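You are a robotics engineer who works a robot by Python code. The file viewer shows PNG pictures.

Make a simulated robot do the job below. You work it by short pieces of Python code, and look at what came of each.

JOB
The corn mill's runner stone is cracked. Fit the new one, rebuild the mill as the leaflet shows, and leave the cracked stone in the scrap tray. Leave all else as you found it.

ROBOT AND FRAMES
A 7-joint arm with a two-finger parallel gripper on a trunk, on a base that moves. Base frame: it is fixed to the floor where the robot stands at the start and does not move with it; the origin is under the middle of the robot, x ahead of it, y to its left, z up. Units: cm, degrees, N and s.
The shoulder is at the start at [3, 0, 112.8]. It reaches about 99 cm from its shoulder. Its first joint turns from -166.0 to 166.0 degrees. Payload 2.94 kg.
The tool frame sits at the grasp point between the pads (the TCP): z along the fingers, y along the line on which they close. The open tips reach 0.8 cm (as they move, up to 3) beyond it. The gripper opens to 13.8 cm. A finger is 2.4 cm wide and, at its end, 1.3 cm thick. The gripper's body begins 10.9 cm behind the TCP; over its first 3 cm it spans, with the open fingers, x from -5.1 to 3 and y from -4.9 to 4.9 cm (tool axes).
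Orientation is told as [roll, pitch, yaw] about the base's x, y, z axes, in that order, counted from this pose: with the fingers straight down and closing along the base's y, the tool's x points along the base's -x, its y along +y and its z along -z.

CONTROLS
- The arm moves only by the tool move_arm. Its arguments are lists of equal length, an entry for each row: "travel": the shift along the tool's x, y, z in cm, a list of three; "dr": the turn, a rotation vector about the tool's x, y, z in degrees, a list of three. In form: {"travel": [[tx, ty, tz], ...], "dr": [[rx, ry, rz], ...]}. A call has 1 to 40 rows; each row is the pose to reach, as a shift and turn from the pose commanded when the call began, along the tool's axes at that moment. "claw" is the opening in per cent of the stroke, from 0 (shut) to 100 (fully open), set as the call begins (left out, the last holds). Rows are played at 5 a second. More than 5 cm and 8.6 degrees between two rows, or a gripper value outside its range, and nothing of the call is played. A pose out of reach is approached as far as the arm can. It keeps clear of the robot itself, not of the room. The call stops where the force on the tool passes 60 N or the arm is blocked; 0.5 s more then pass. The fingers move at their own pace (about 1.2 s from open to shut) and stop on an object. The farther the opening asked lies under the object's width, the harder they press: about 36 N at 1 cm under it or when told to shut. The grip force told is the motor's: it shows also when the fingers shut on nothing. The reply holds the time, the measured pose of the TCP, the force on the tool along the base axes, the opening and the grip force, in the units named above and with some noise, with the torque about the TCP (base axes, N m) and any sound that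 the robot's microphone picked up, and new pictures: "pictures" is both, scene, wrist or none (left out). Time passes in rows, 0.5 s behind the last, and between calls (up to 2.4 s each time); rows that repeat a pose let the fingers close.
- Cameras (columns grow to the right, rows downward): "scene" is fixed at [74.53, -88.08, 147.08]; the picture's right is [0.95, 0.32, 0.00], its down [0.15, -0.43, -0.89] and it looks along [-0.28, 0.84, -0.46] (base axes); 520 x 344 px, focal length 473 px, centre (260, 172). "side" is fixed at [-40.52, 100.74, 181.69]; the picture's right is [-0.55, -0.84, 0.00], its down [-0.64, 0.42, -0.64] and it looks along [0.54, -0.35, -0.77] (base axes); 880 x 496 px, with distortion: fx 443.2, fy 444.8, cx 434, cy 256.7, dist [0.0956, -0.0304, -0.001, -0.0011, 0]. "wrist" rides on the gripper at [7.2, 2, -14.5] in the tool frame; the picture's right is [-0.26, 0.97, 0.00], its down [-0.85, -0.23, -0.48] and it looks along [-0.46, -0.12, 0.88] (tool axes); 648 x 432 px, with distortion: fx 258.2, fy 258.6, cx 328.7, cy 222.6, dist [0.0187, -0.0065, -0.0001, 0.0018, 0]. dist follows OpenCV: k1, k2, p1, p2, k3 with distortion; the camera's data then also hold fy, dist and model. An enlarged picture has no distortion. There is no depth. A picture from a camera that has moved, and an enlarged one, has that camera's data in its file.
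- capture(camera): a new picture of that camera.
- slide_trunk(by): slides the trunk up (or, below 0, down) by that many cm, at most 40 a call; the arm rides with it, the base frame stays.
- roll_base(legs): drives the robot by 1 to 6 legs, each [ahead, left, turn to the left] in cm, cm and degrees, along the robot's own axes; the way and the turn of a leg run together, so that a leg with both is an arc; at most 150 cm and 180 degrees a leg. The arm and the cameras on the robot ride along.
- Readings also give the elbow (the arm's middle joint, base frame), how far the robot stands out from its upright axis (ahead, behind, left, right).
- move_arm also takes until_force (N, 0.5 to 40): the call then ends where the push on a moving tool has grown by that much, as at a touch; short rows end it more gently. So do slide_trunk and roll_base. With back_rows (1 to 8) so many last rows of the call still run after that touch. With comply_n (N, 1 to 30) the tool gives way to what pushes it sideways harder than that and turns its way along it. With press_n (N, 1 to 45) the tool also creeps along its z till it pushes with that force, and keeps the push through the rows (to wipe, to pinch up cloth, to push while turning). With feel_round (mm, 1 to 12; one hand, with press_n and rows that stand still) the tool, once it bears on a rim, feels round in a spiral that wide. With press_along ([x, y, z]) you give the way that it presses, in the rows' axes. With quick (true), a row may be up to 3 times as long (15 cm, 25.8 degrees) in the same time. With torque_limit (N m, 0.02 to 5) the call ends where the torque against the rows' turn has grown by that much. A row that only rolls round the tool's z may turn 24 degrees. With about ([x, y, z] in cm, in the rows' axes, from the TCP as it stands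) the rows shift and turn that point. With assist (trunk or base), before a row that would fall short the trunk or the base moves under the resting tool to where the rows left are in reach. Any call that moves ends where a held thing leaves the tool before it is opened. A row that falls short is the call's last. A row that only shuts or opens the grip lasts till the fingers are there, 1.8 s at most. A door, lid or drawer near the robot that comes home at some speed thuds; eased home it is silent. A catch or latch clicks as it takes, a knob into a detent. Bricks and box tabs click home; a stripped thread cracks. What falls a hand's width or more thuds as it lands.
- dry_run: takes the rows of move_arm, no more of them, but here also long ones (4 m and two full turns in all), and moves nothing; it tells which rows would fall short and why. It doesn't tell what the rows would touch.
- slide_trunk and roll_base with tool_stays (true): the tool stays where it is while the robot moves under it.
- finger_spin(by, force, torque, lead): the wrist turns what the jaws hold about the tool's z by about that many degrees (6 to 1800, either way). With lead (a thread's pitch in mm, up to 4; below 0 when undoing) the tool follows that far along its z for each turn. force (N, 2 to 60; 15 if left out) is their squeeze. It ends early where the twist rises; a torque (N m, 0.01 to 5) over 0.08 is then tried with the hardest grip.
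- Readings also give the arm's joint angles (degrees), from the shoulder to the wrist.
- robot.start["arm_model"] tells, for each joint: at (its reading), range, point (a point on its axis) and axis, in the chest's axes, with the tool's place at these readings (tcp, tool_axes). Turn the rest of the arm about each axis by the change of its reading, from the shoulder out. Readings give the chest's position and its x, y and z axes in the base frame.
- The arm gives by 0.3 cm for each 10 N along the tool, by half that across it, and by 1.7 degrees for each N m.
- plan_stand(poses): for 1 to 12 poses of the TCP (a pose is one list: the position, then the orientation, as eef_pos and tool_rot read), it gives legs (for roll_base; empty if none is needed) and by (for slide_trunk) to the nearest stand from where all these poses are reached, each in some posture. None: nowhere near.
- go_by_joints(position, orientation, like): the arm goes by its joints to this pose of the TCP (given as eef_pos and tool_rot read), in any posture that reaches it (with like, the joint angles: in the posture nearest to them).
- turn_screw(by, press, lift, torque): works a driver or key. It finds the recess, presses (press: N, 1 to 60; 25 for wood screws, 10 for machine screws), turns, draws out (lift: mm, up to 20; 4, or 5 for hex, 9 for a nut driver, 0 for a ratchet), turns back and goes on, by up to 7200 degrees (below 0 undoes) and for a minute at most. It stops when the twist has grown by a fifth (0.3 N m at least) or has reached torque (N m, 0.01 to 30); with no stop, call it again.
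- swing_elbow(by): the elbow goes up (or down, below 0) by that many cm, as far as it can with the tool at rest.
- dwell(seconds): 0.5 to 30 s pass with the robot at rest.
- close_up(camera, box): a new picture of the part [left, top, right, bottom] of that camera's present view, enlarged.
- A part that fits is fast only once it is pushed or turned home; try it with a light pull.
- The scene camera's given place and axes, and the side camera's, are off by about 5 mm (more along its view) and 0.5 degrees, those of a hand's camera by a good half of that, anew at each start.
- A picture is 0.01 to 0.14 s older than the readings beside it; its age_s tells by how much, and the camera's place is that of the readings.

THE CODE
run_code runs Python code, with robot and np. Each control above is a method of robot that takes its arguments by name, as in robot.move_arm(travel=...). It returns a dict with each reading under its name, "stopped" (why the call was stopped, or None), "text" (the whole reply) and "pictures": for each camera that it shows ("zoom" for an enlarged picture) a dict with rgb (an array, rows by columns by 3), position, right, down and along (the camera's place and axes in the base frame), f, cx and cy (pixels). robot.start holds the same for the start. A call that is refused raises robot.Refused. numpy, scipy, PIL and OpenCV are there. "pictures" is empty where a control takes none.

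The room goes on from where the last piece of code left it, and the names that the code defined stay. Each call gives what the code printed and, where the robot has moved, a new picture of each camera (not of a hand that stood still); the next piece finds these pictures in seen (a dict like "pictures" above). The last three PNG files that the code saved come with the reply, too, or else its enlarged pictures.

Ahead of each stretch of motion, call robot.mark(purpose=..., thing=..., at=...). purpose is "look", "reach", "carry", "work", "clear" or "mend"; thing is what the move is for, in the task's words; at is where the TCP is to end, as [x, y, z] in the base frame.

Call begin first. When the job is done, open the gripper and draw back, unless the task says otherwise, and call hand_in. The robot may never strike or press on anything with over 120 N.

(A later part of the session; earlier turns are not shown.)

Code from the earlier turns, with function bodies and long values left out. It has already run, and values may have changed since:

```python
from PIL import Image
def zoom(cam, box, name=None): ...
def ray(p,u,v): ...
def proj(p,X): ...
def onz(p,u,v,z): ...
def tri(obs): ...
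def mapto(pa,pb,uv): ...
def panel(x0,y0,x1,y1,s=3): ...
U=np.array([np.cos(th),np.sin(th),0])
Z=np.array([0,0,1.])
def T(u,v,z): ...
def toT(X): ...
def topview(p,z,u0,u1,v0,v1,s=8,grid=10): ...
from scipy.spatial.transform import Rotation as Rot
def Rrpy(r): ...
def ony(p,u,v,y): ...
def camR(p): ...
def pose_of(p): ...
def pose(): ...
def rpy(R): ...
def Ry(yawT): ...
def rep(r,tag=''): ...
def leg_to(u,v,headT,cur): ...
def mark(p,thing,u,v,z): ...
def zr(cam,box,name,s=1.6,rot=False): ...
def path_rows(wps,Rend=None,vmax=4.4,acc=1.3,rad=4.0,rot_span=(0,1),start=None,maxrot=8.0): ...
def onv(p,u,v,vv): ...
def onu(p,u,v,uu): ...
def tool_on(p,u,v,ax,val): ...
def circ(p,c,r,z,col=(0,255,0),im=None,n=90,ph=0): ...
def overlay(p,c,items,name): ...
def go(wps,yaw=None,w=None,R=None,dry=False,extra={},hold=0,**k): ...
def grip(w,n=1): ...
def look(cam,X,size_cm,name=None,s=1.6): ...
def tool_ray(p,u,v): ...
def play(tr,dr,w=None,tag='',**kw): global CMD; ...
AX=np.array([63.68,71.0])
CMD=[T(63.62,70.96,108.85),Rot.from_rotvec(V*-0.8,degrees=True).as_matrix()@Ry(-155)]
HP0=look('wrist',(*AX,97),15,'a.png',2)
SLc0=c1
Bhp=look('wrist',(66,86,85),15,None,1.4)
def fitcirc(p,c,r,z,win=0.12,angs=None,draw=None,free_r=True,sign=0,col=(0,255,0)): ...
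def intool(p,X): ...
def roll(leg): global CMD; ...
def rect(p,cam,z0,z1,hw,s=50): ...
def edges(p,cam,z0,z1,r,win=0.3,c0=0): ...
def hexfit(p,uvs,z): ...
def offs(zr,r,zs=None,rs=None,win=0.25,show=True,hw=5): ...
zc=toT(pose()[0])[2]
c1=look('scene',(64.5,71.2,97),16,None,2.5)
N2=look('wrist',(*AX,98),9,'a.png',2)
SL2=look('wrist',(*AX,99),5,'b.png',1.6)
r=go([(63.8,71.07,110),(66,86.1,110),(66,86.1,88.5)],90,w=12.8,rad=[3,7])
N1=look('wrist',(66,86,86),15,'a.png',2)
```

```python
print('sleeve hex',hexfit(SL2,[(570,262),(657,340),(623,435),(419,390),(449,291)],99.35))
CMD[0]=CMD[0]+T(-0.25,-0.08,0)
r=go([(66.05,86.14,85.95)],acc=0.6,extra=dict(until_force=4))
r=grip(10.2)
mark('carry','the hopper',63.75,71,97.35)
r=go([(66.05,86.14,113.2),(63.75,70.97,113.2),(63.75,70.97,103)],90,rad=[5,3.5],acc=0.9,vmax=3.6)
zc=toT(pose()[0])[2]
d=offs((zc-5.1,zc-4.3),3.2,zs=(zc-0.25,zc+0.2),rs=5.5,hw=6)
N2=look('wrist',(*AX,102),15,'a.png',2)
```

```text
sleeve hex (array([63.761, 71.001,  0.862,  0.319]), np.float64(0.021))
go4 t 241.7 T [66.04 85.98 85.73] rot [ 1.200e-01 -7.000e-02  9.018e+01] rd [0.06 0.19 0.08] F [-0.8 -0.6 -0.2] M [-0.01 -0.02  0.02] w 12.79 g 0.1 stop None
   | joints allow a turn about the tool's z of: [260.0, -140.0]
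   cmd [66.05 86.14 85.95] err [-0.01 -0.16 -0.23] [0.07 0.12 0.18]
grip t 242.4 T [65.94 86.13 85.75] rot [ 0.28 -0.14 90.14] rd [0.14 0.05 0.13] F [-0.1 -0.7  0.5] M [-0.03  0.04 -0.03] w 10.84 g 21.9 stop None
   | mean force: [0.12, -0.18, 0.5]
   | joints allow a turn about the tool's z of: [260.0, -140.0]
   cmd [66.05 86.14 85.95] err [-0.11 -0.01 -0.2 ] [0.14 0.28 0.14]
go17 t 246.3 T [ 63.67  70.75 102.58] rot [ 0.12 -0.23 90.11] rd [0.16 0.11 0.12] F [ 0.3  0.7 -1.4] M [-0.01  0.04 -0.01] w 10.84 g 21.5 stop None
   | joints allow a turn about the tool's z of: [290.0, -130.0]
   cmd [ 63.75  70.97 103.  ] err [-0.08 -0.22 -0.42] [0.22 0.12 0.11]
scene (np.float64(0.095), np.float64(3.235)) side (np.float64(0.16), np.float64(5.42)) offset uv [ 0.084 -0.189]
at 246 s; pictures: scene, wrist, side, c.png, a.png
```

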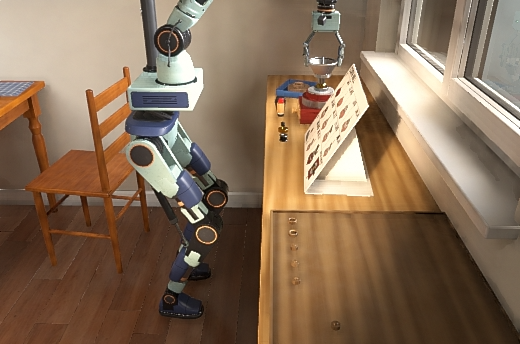

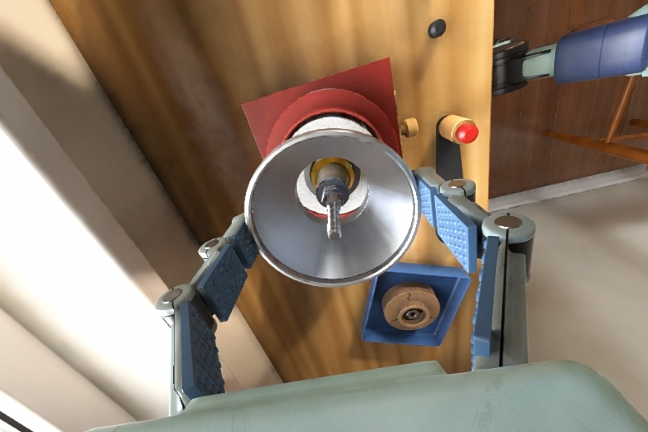

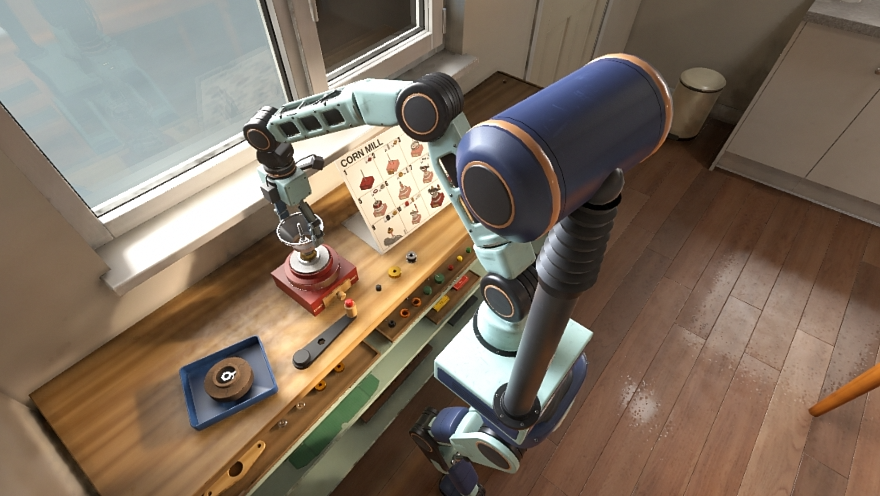

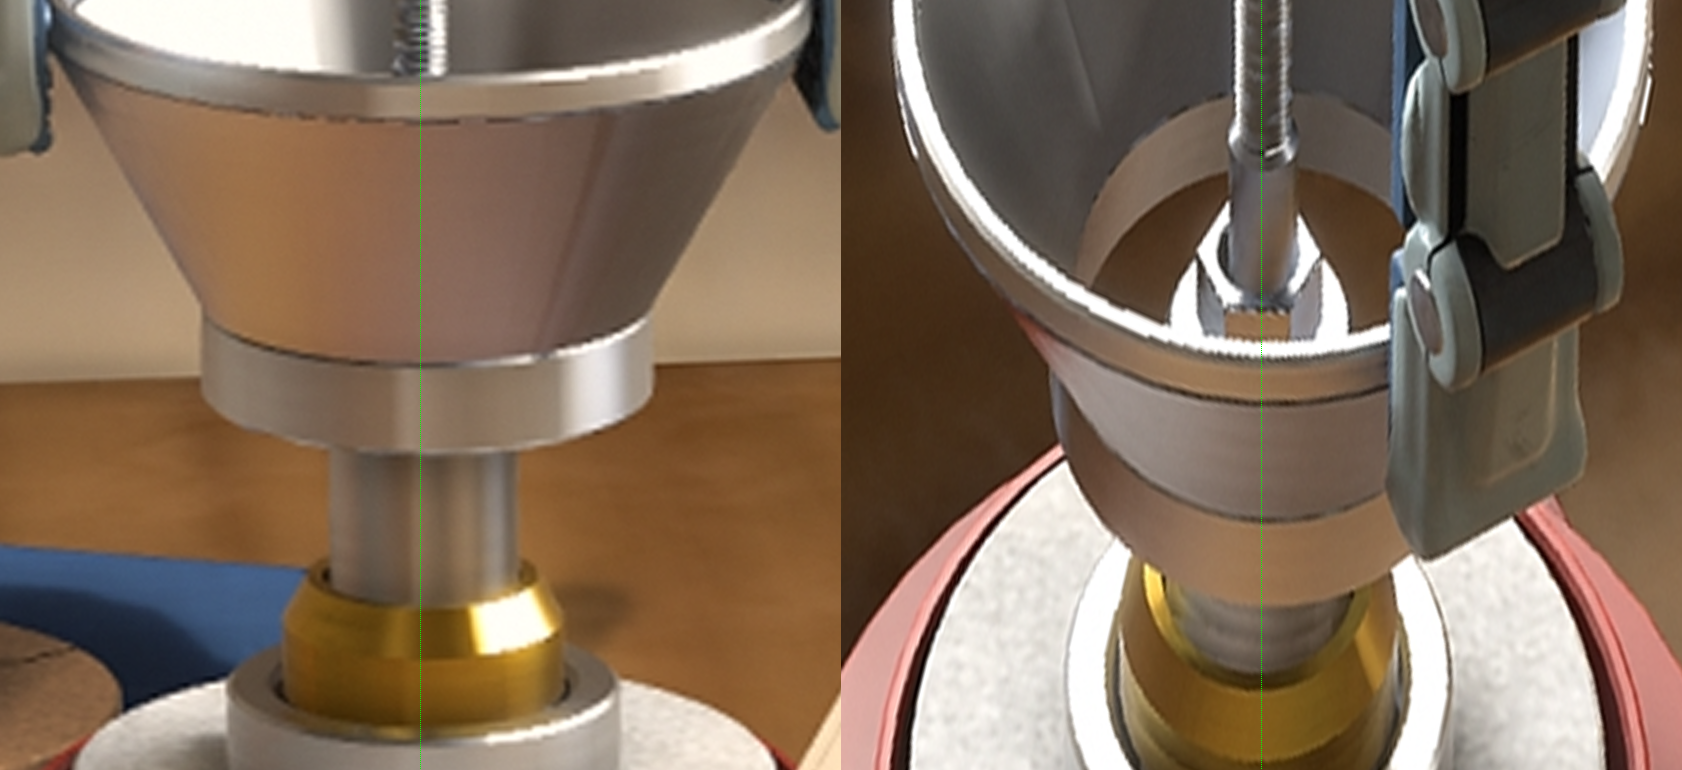

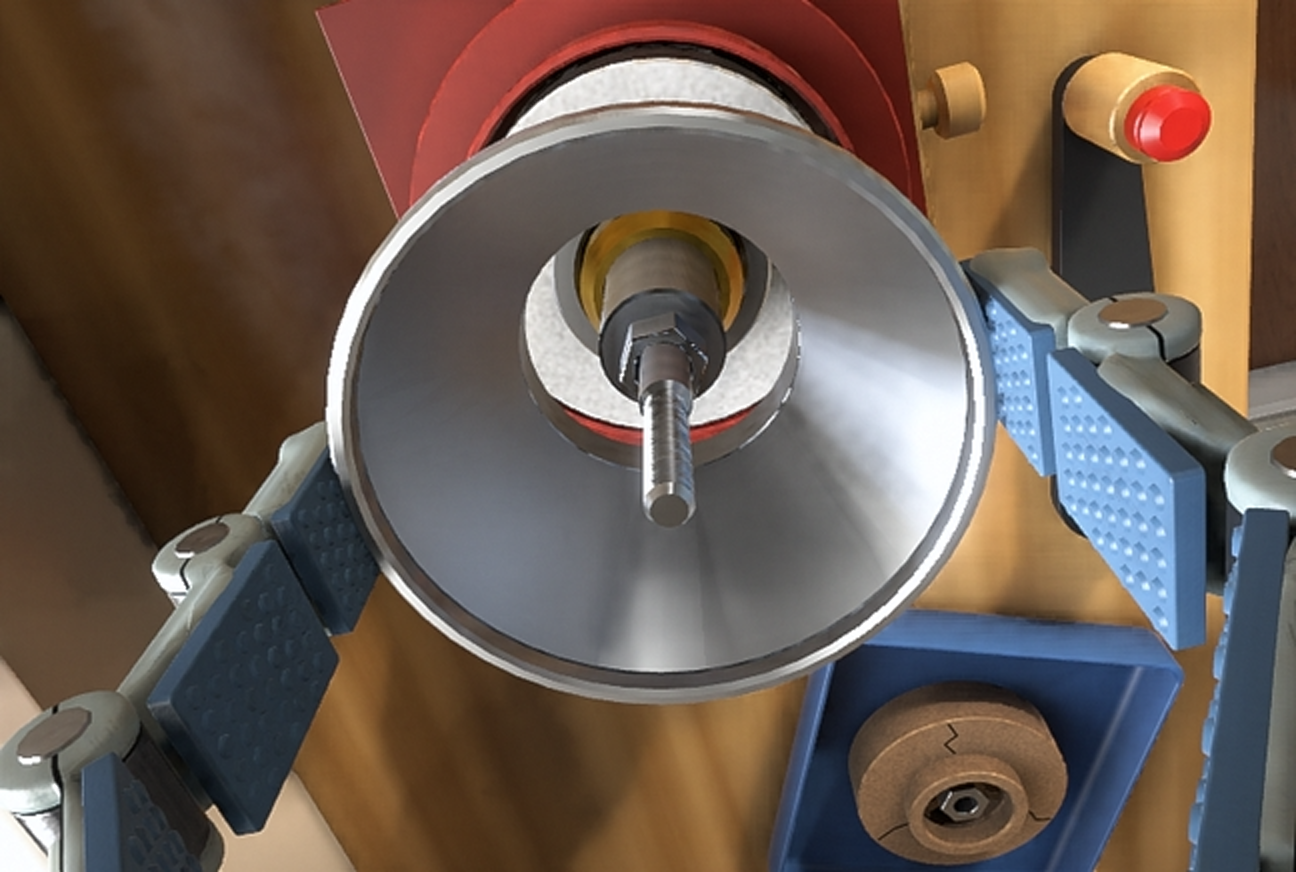

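```python
CMD[0]=CMD[0]+T(-0.05,-0.18,-0.35)
r=go([(63.68,70.98,101.5),(63.68,70.98,99.0)],acc=0.5,vmax=0.8,rad=0.5,extra=dict(until_force=4))
zc=toT(pose()[0])[2]
d=offs((zc-5.1,zc-4.3),3.2,zs=(zc-0.25,zc+0.2),rs=5.5,hw=6)
```

```text
go6 t 248.2 T [63.81 71.12 99.15] rot [ 0.13 -0.26 90.14] rd [-0.01 -0.04  0.  ] F [-0.3 -0.1 -0.9] M [ 0.    0.01 -0.04] w 10.84 g 21.6 stop None
   | joints allow a turn about the tool's z of: [290.0, -130.0]
   cmd [63.68 70.98 99.  ] err [0.13 0.14 0.15] [0.26 0.13 0.14]
scene (np.float64(0.105), np.float64(3.225)) side (np.float64(-0.155), np.float64(5.415)) offset uv [0.132 0.14 ]
at 248 s; pictures: scene, wrist, side, c.png
```

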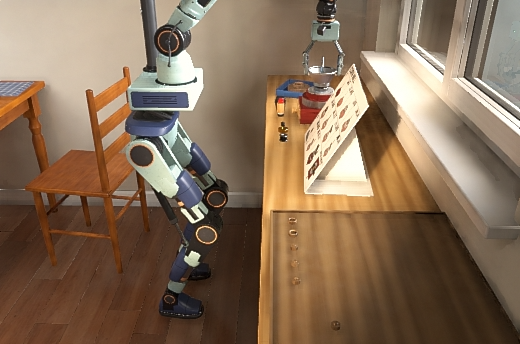

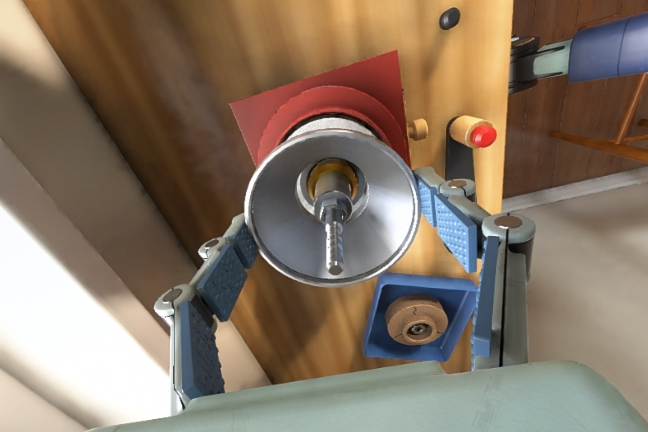

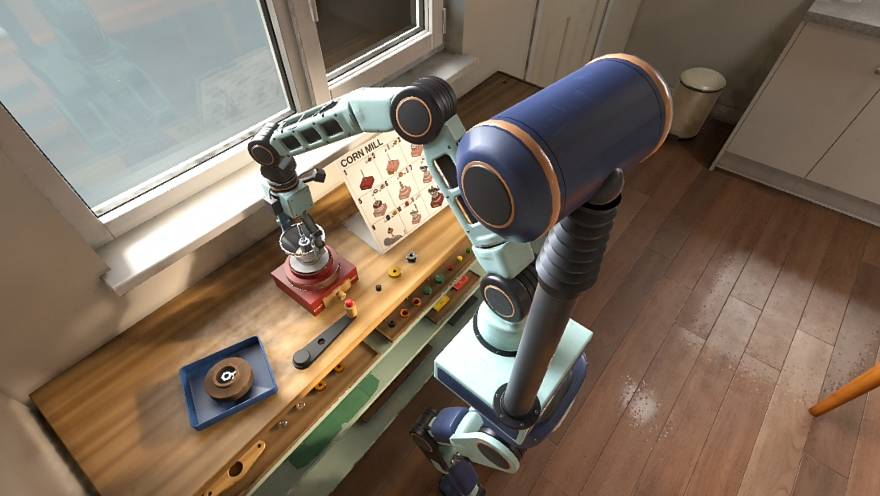

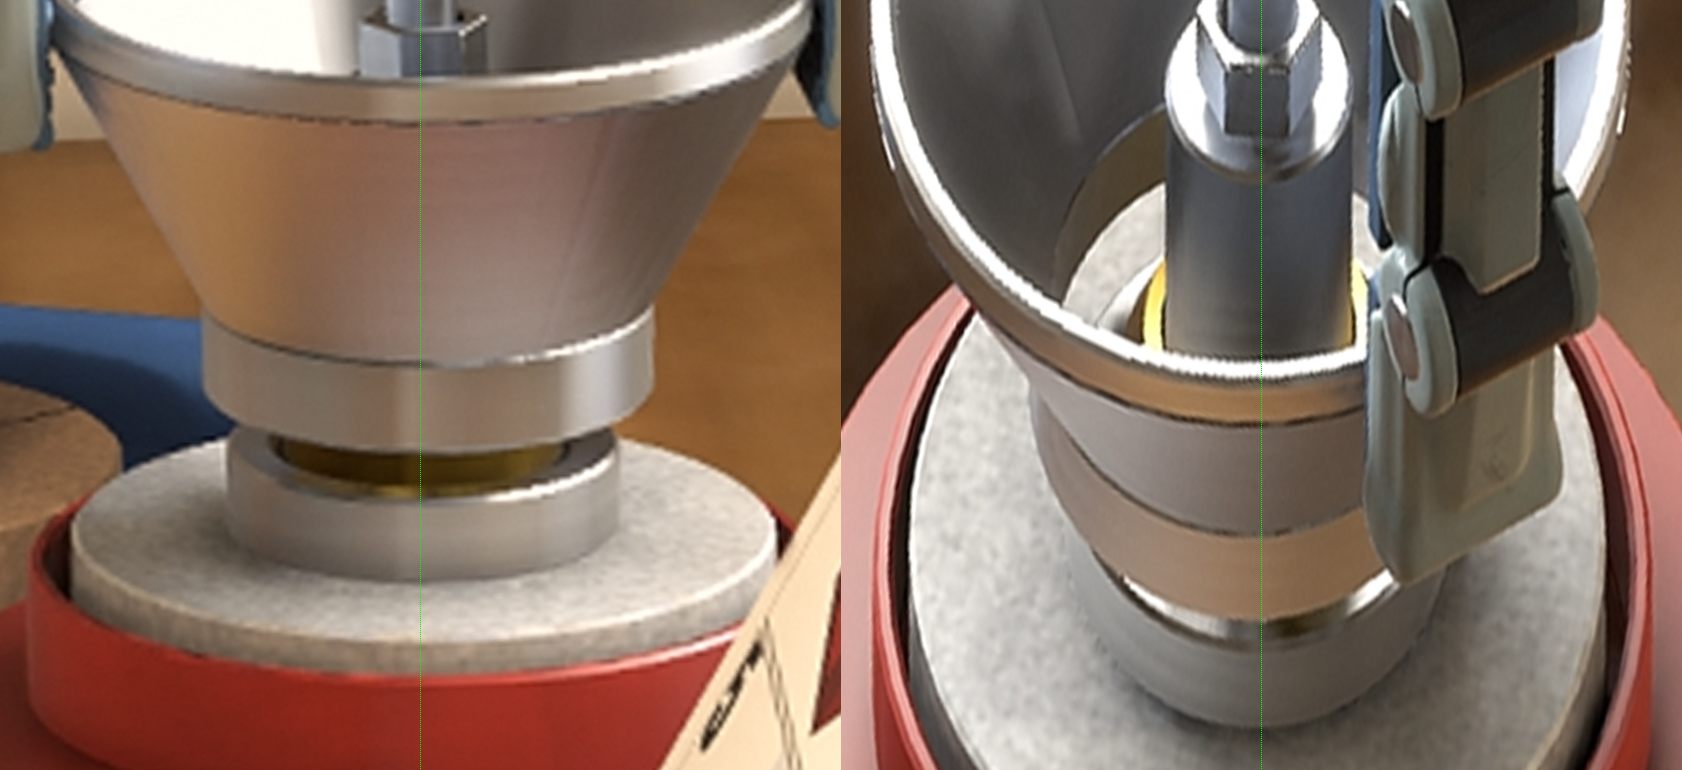

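```python
r=go([(63.62,70.87,98.7),(63.62,70.87,96.4)],acc=0.2,vmax=0.2,rad=0.1,extra=dict(until_force=4))
c1=look('scene',(64.5,71.2,97),16,'c.png',2.5)
for nm,u,v,rr in [('base front bot',640,733,3.2)]: print(nm,onv(c1,u,v,71.2-rr).round(2))
N2=look('wrist',(*AX,97),15,'a.png',1.6)
```

```text
go14 t 251.4 T [63.76 71.14 97.23] rot [ 0.11 -0.15 90.16] rd [ 0.06 -0.09  0.08] F [ 0.7 -0.1  0.2] M [-0.02 -0.   -0.01] w 10.84 g 21.4 stop stopped in row 13: the force on the tool changed by as much as was asked; the commanded pose now lies on the row's line, as far along as the tool got
   | joints allow a turn about the tool's z of: [290.0, -130.0]
   | stopped in row 13: the force on the tool changed by as much as was asked; the commanded pose now lies on the row's line, as far along as the tool got
   cmd [63.62 70.87 97.23] err [0.14 0.27 0.  ] [0.15 0.11 0.16]
base front bot [64.31 68.   92.08]
at 251 s; pictures: scene, wrist, side, c.png, a.png
```

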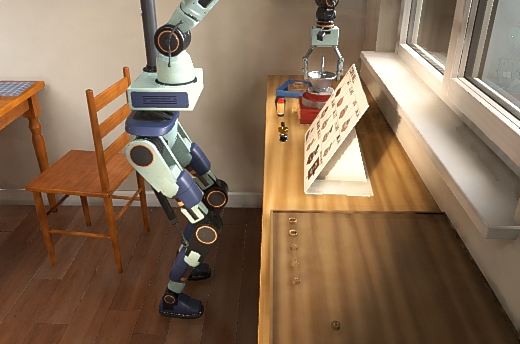

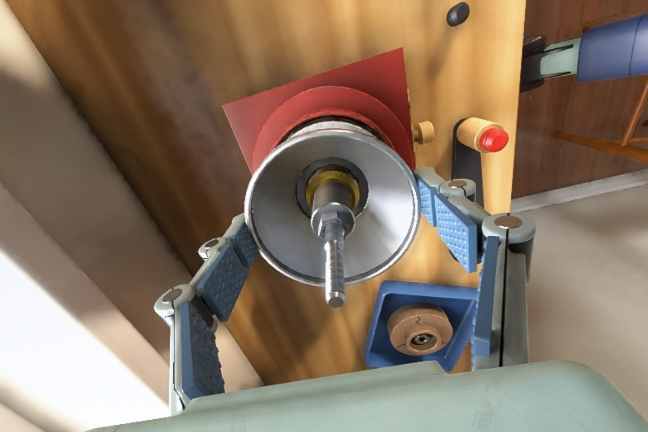

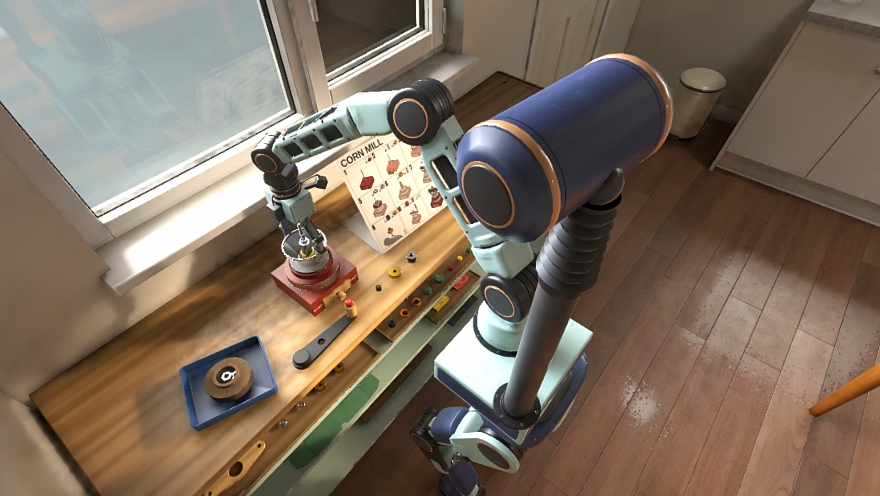

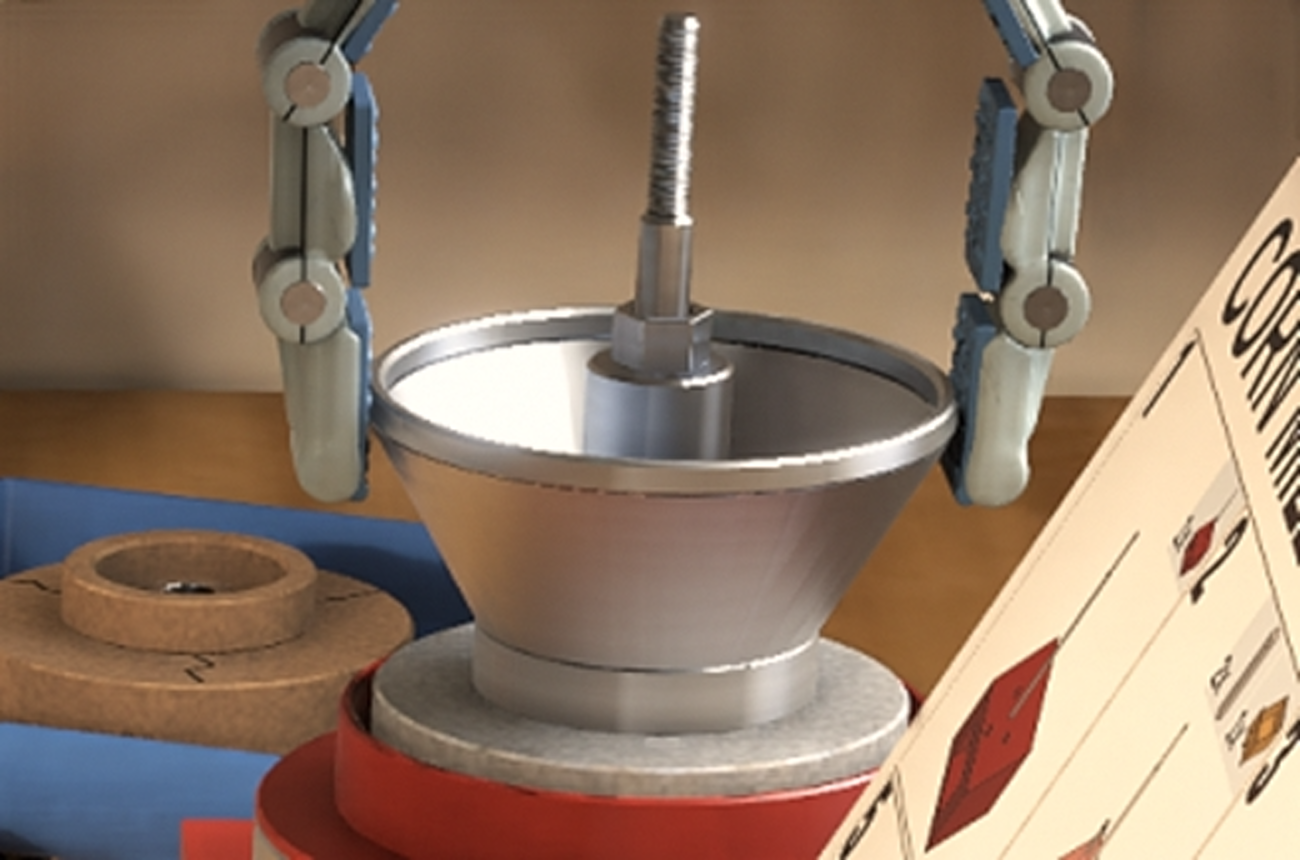

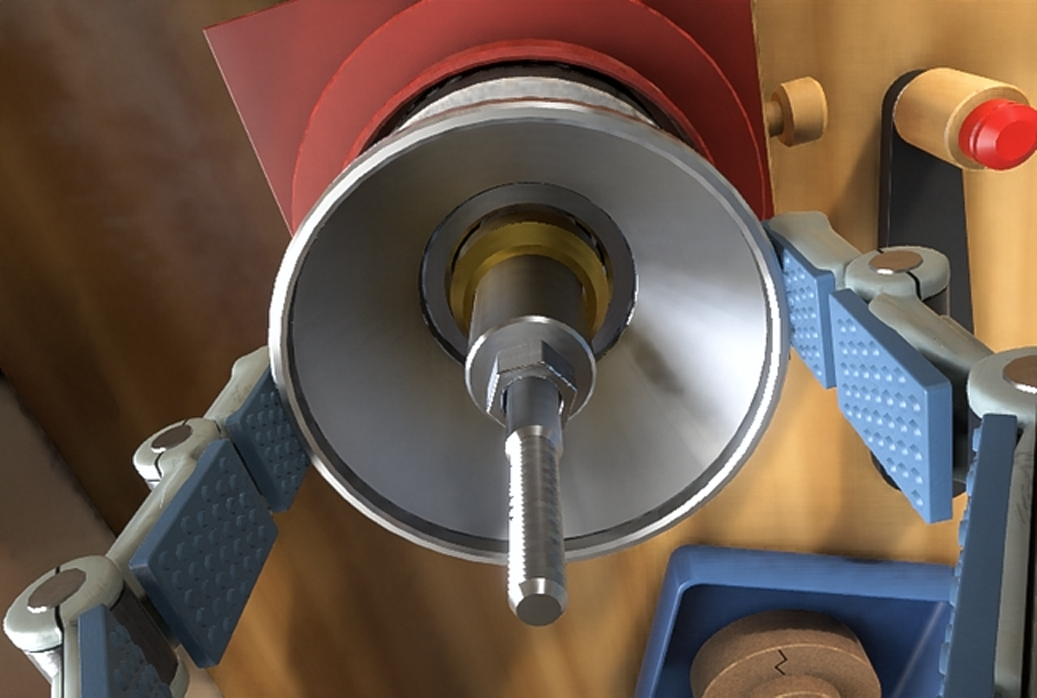

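```python
CMD[0]=CMD[0]+T(0.1,0.18,0)
mark('clear','the hopper',63.72,71.05,108)
grip(12.3)
r=go([(63.72,71.05,101)],acc=2)
SL3=look('wrist',(*AX,99),5,'b.png',1.6)
mark('reach','the crank',48.6,82,83.05)
r=go([(63.72,71.05,109.5),(48.6,82,109),(48.6,82,85.6)],90,w=5.4,rad=[3,9])
N1=look('wrist',(48.6,82.5,82),9,'a.png',2)
```

```text
grip t 251.9 T [63.7  71.12 97.2 ] rot [ 0.26 -0.13 90.16] rd [ 0.05 -0.   -0.02] F [-0.   0.6  0. ] M [0.06 0.   0.04] w 12.29 g 0.1 stop None
   | mean force: [-0.02, 0.05, 0.1]
   | joints allow a turn about the tool's z of: [290.0, -130.0]
   cmd [63.72 71.05 97.23] err [-0.02  0.07 -0.04] [0.13 0.26 0.16]
go2 t 252.7 T [ 63.72  71.17 101.18] rot [ 0.14 -0.15 90.17] rd [ 0.1   0.04 -0.08] F [-1.2 -0.1  1.5] M [0.01 0.02 0.01] w 12.29 g 0.1 stop None
   | joints allow a turn about the tool's z of: [290.0, -130.0]
   cmd [ 63.72  71.05 101.  ] err [0.   0.12 0.18] [0.15 0.14 0.17]
go13 t 255.7 T [48.44 81.76 85.6 ] rot [ 0.12 -0.11 89.73] rd [ 0.02  0.17 -0.11] F [ 0.7 -0.3 -0.8] M [ 0.01 -0.03  0.01] w 5.4 g 0.0 stop None
   | joints allow a turn about the tool's z of: [280.0, -170.0]
   cmd [48.6 82.  85.6] err [-0.16 -0.24  0.  ] [ 0.11  0.12 -0.27]
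at 256 s; pictures: scene, wrist, side, b.png, a.png
```

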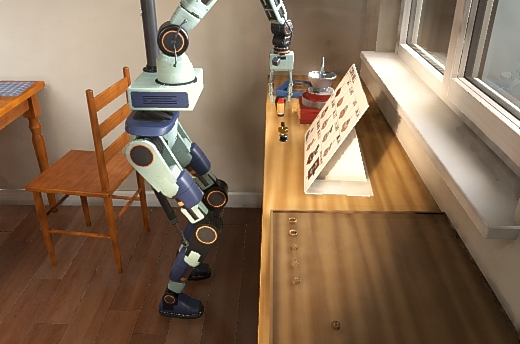

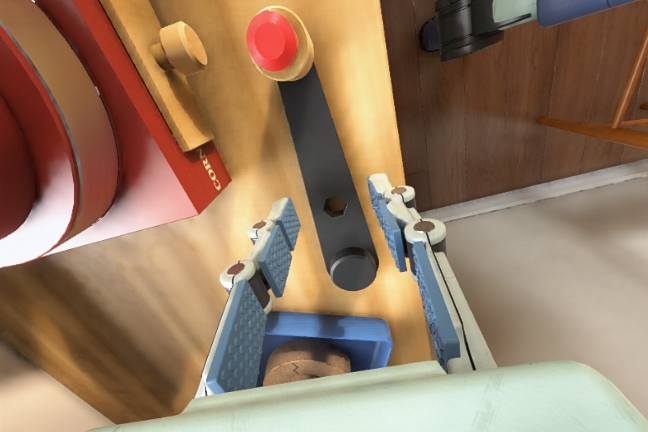

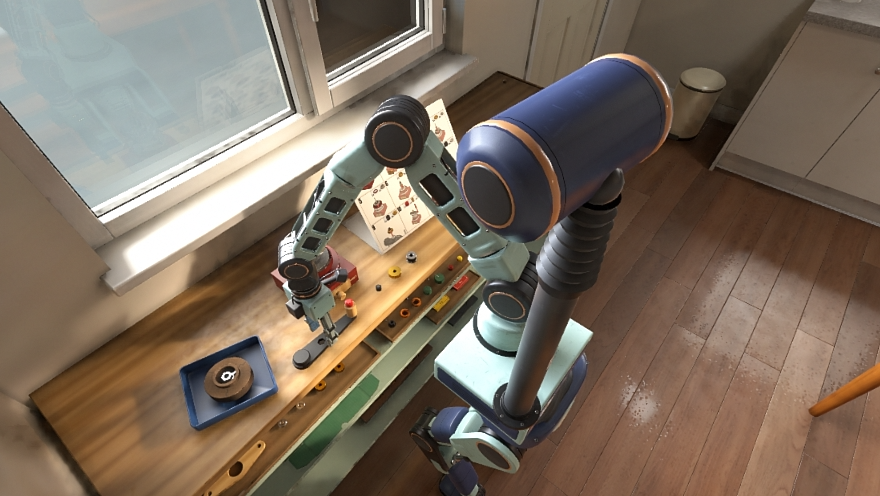

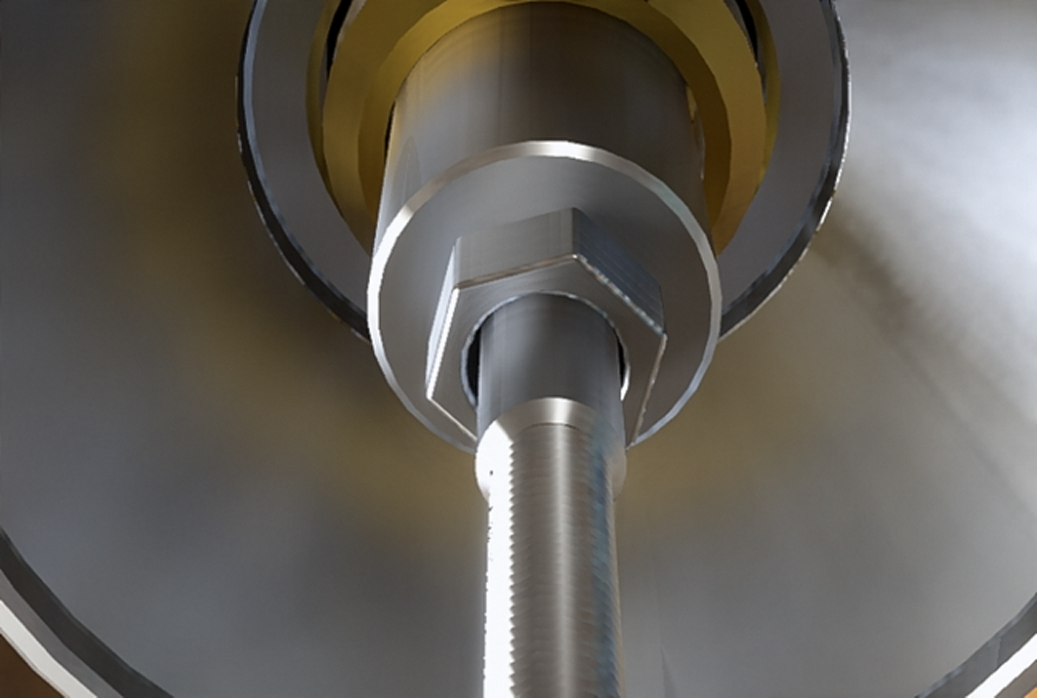

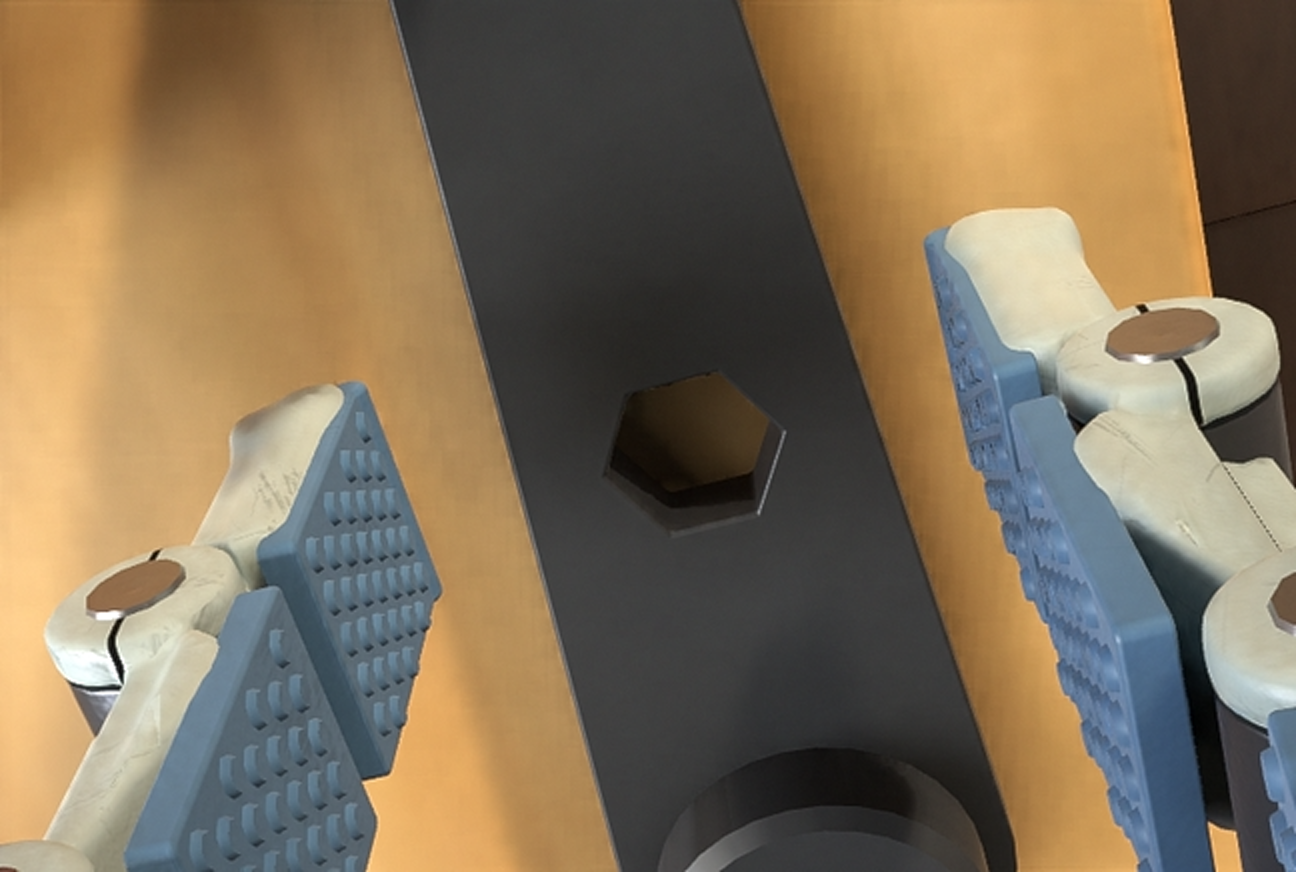

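```python
print('sleeve hex',hexfit(SL3,[(577,255),(666,337),(633,445),(427,397),(456,288)],99.3))
x,e=hexfit(N1,[(720,369),(787,431),(760,515),(671,537),(602,475),(626,390)],81.8);print('crank hex',x,e)
def crankaxis(p,L,Rr,z):
    a=[toT(onz(p,*q,z))[:2] for q in L+Rr];d1=a[1]-a[0];d2=a[3]-a[2]
    return (np.degrees(np.arctan2(d1[1],d1[0]))+np.degrees(np.arctan2(d2[1],d2[0])))/2-90
print(crankaxis(N1,[(390,0),(619,870)],[(742,0),(1003,800)],81.75))
r=go([(x[0]+0.05,x[1]-0.75,83.2)],90.2,acc=0.4,vmax=0.6,w=5.0,extra=dict(until_force=3))
r=grip(0)
CR2=look('wrist',(48.6,82.5,82),9,'b.png',2)
```

```text
sleeve hex (array([63.734, 71.054,  0.885,  0.714]), np.float64(0.009))
crank hex [48.467 82.923  1.015 -0.435] 0.017
0.16022551237387006
go5 t 257.3 T [48.66 82.14 83.26] rot [ 0.15 -0.18 90.21] rd [ 0.01  0.08 -0.03] F [0.1 0.3 1.4] M [-0.01 -0.04  0.02] w 5.01 g 0.0 stop None
   | joints allow a turn about the tool's z of: [280.0, -170.0]
   cmd [48.52 82.17 83.2 ] err [ 0.15 -0.04  0.06] [0.18 0.15 0.01]
grip t 258.0 T [48.64 82.15 83.26] rot [ 0.17 -0.17 90.21] rd [ 0.01  0.08 -0.03] F [ 0.2  0.4 -0.9] M [ 0.01 -0.03  0.01] w 3.96 g 36.1 stop None
   | mean force: [-0.22, -0.05, 0.15]
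   | joints allow a turn about the tool's z of: [280.0, -170.0]
   cmd [48.52 82.17 83.2 ] err [ 0.12 -0.03  0.06] [0.17 0.17 0.01]
at 258 s; pictures: scene, wrist, side, b.png
```

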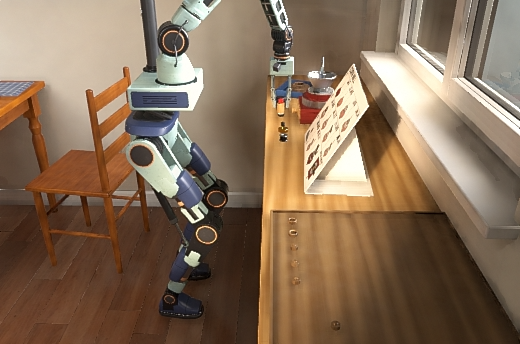

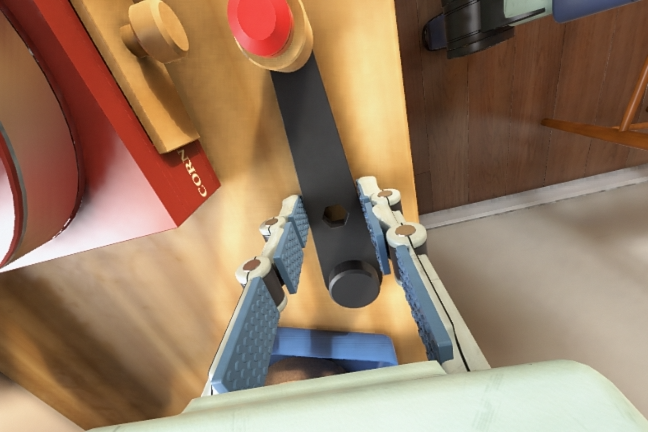

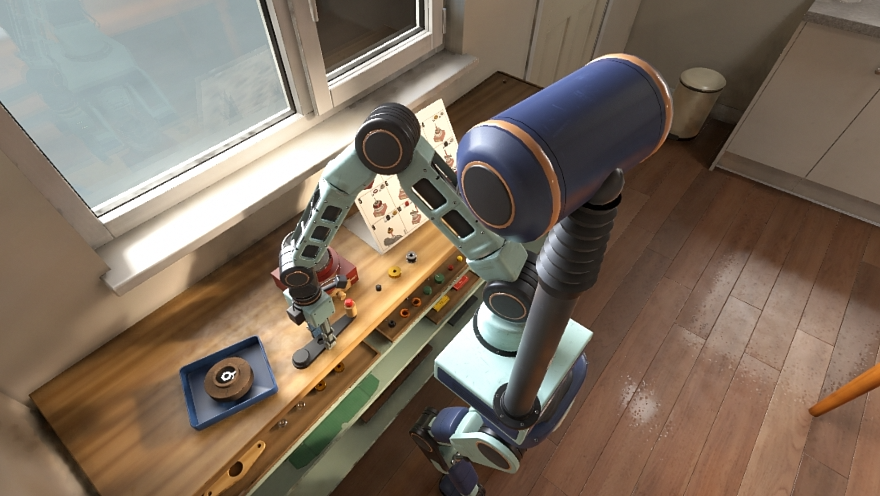

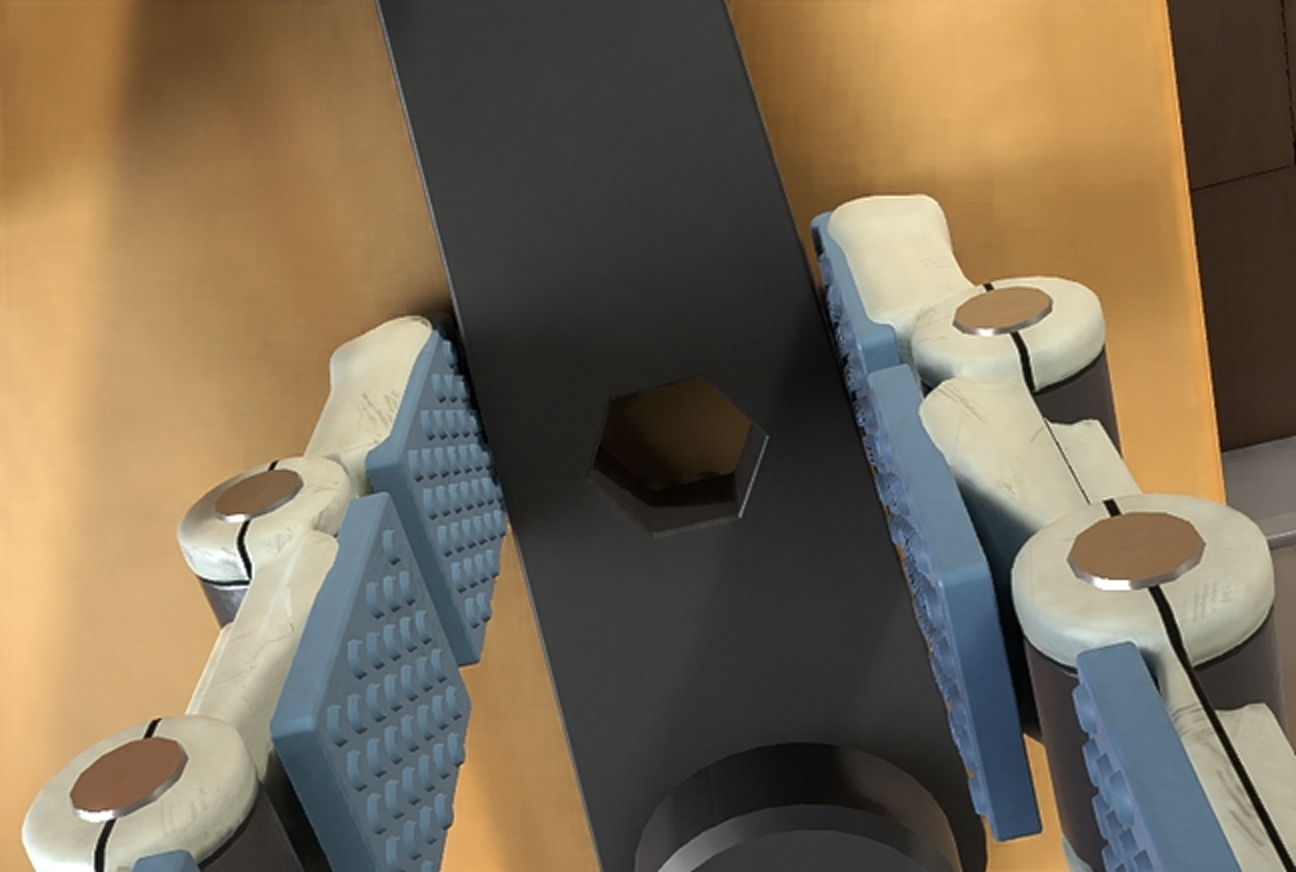

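```python
x,e=hexfit(CR2,[(702,375),(769,435),(741,518),(654,539),(587,479),(610,397)],81.85);h=intool(CR2,(*x[:2],81.85));print(x,e,h,crankaxis(CR2,[(378,0),(603,870)],[(727,0),(940,700)],81.8))
mark('carry','the crank',63.74,70.3,100.65)
tv=71.03+h[0]
r=go([(48.52,82.17,109.6),(63.72,tv,109.8),(63.72,tv,108.2)],90.6,rad=[9,1.5],acc=0.9,vmax=3.8)
r=go([(63.72,tv,102.5)],acc=0.5,vmax=0.5,extra=dict(until_force=3))
CR3=look('wrist',(*AX,101),6,'a.png',2)
c1=look('scene',(64.5,71.2,101),12,'c.png',2.5)
s1=look('side',(63.8,71.2,101),12,'b.png',1.5)
```

```text
[48.606 82.911  1.     0.188] 0.02 [-0.75952933  0.02701729  1.40794386] -0.25395074593640743
go15 t 261.5 T [ 63.7   70.18 108.19] rot [ 1.600e-01 -9.000e-02  9.023e+01] rd [0.17 0.04 0.15] F [ 0.3 -0.3 -2.4] M [ 0.01 -0.06  0.03] w 3.96 g 36.2 stop None
   | joints allow a turn about the tool's z of: [260.0, -130.0]
   cmd [ 63.72  70.27 108.2 ] err [-0.02 -0.1  -0.01] [ 0.09  0.16 -0.37]
go12 t 264.2 T [ 63.94  70.13 102.67] rot [ 0.17 -0.16 90.73] rd [-0.    0.1  -0.06] F [ 0.3 -0.7 -1.8] M [ 0.01 -0.03  0.  ] w 3.96 g 35.4 stop None
   | joints allow a turn about the tool's z of: [290.0, -130.0]
   cmd [ 63.72  70.27 102.5 ] err [ 0.22 -0.15  0.17] [0.16 0.17 0.13]
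at 264 s; pictures: scene, wrist, side, a.png, c.png, b.png
```

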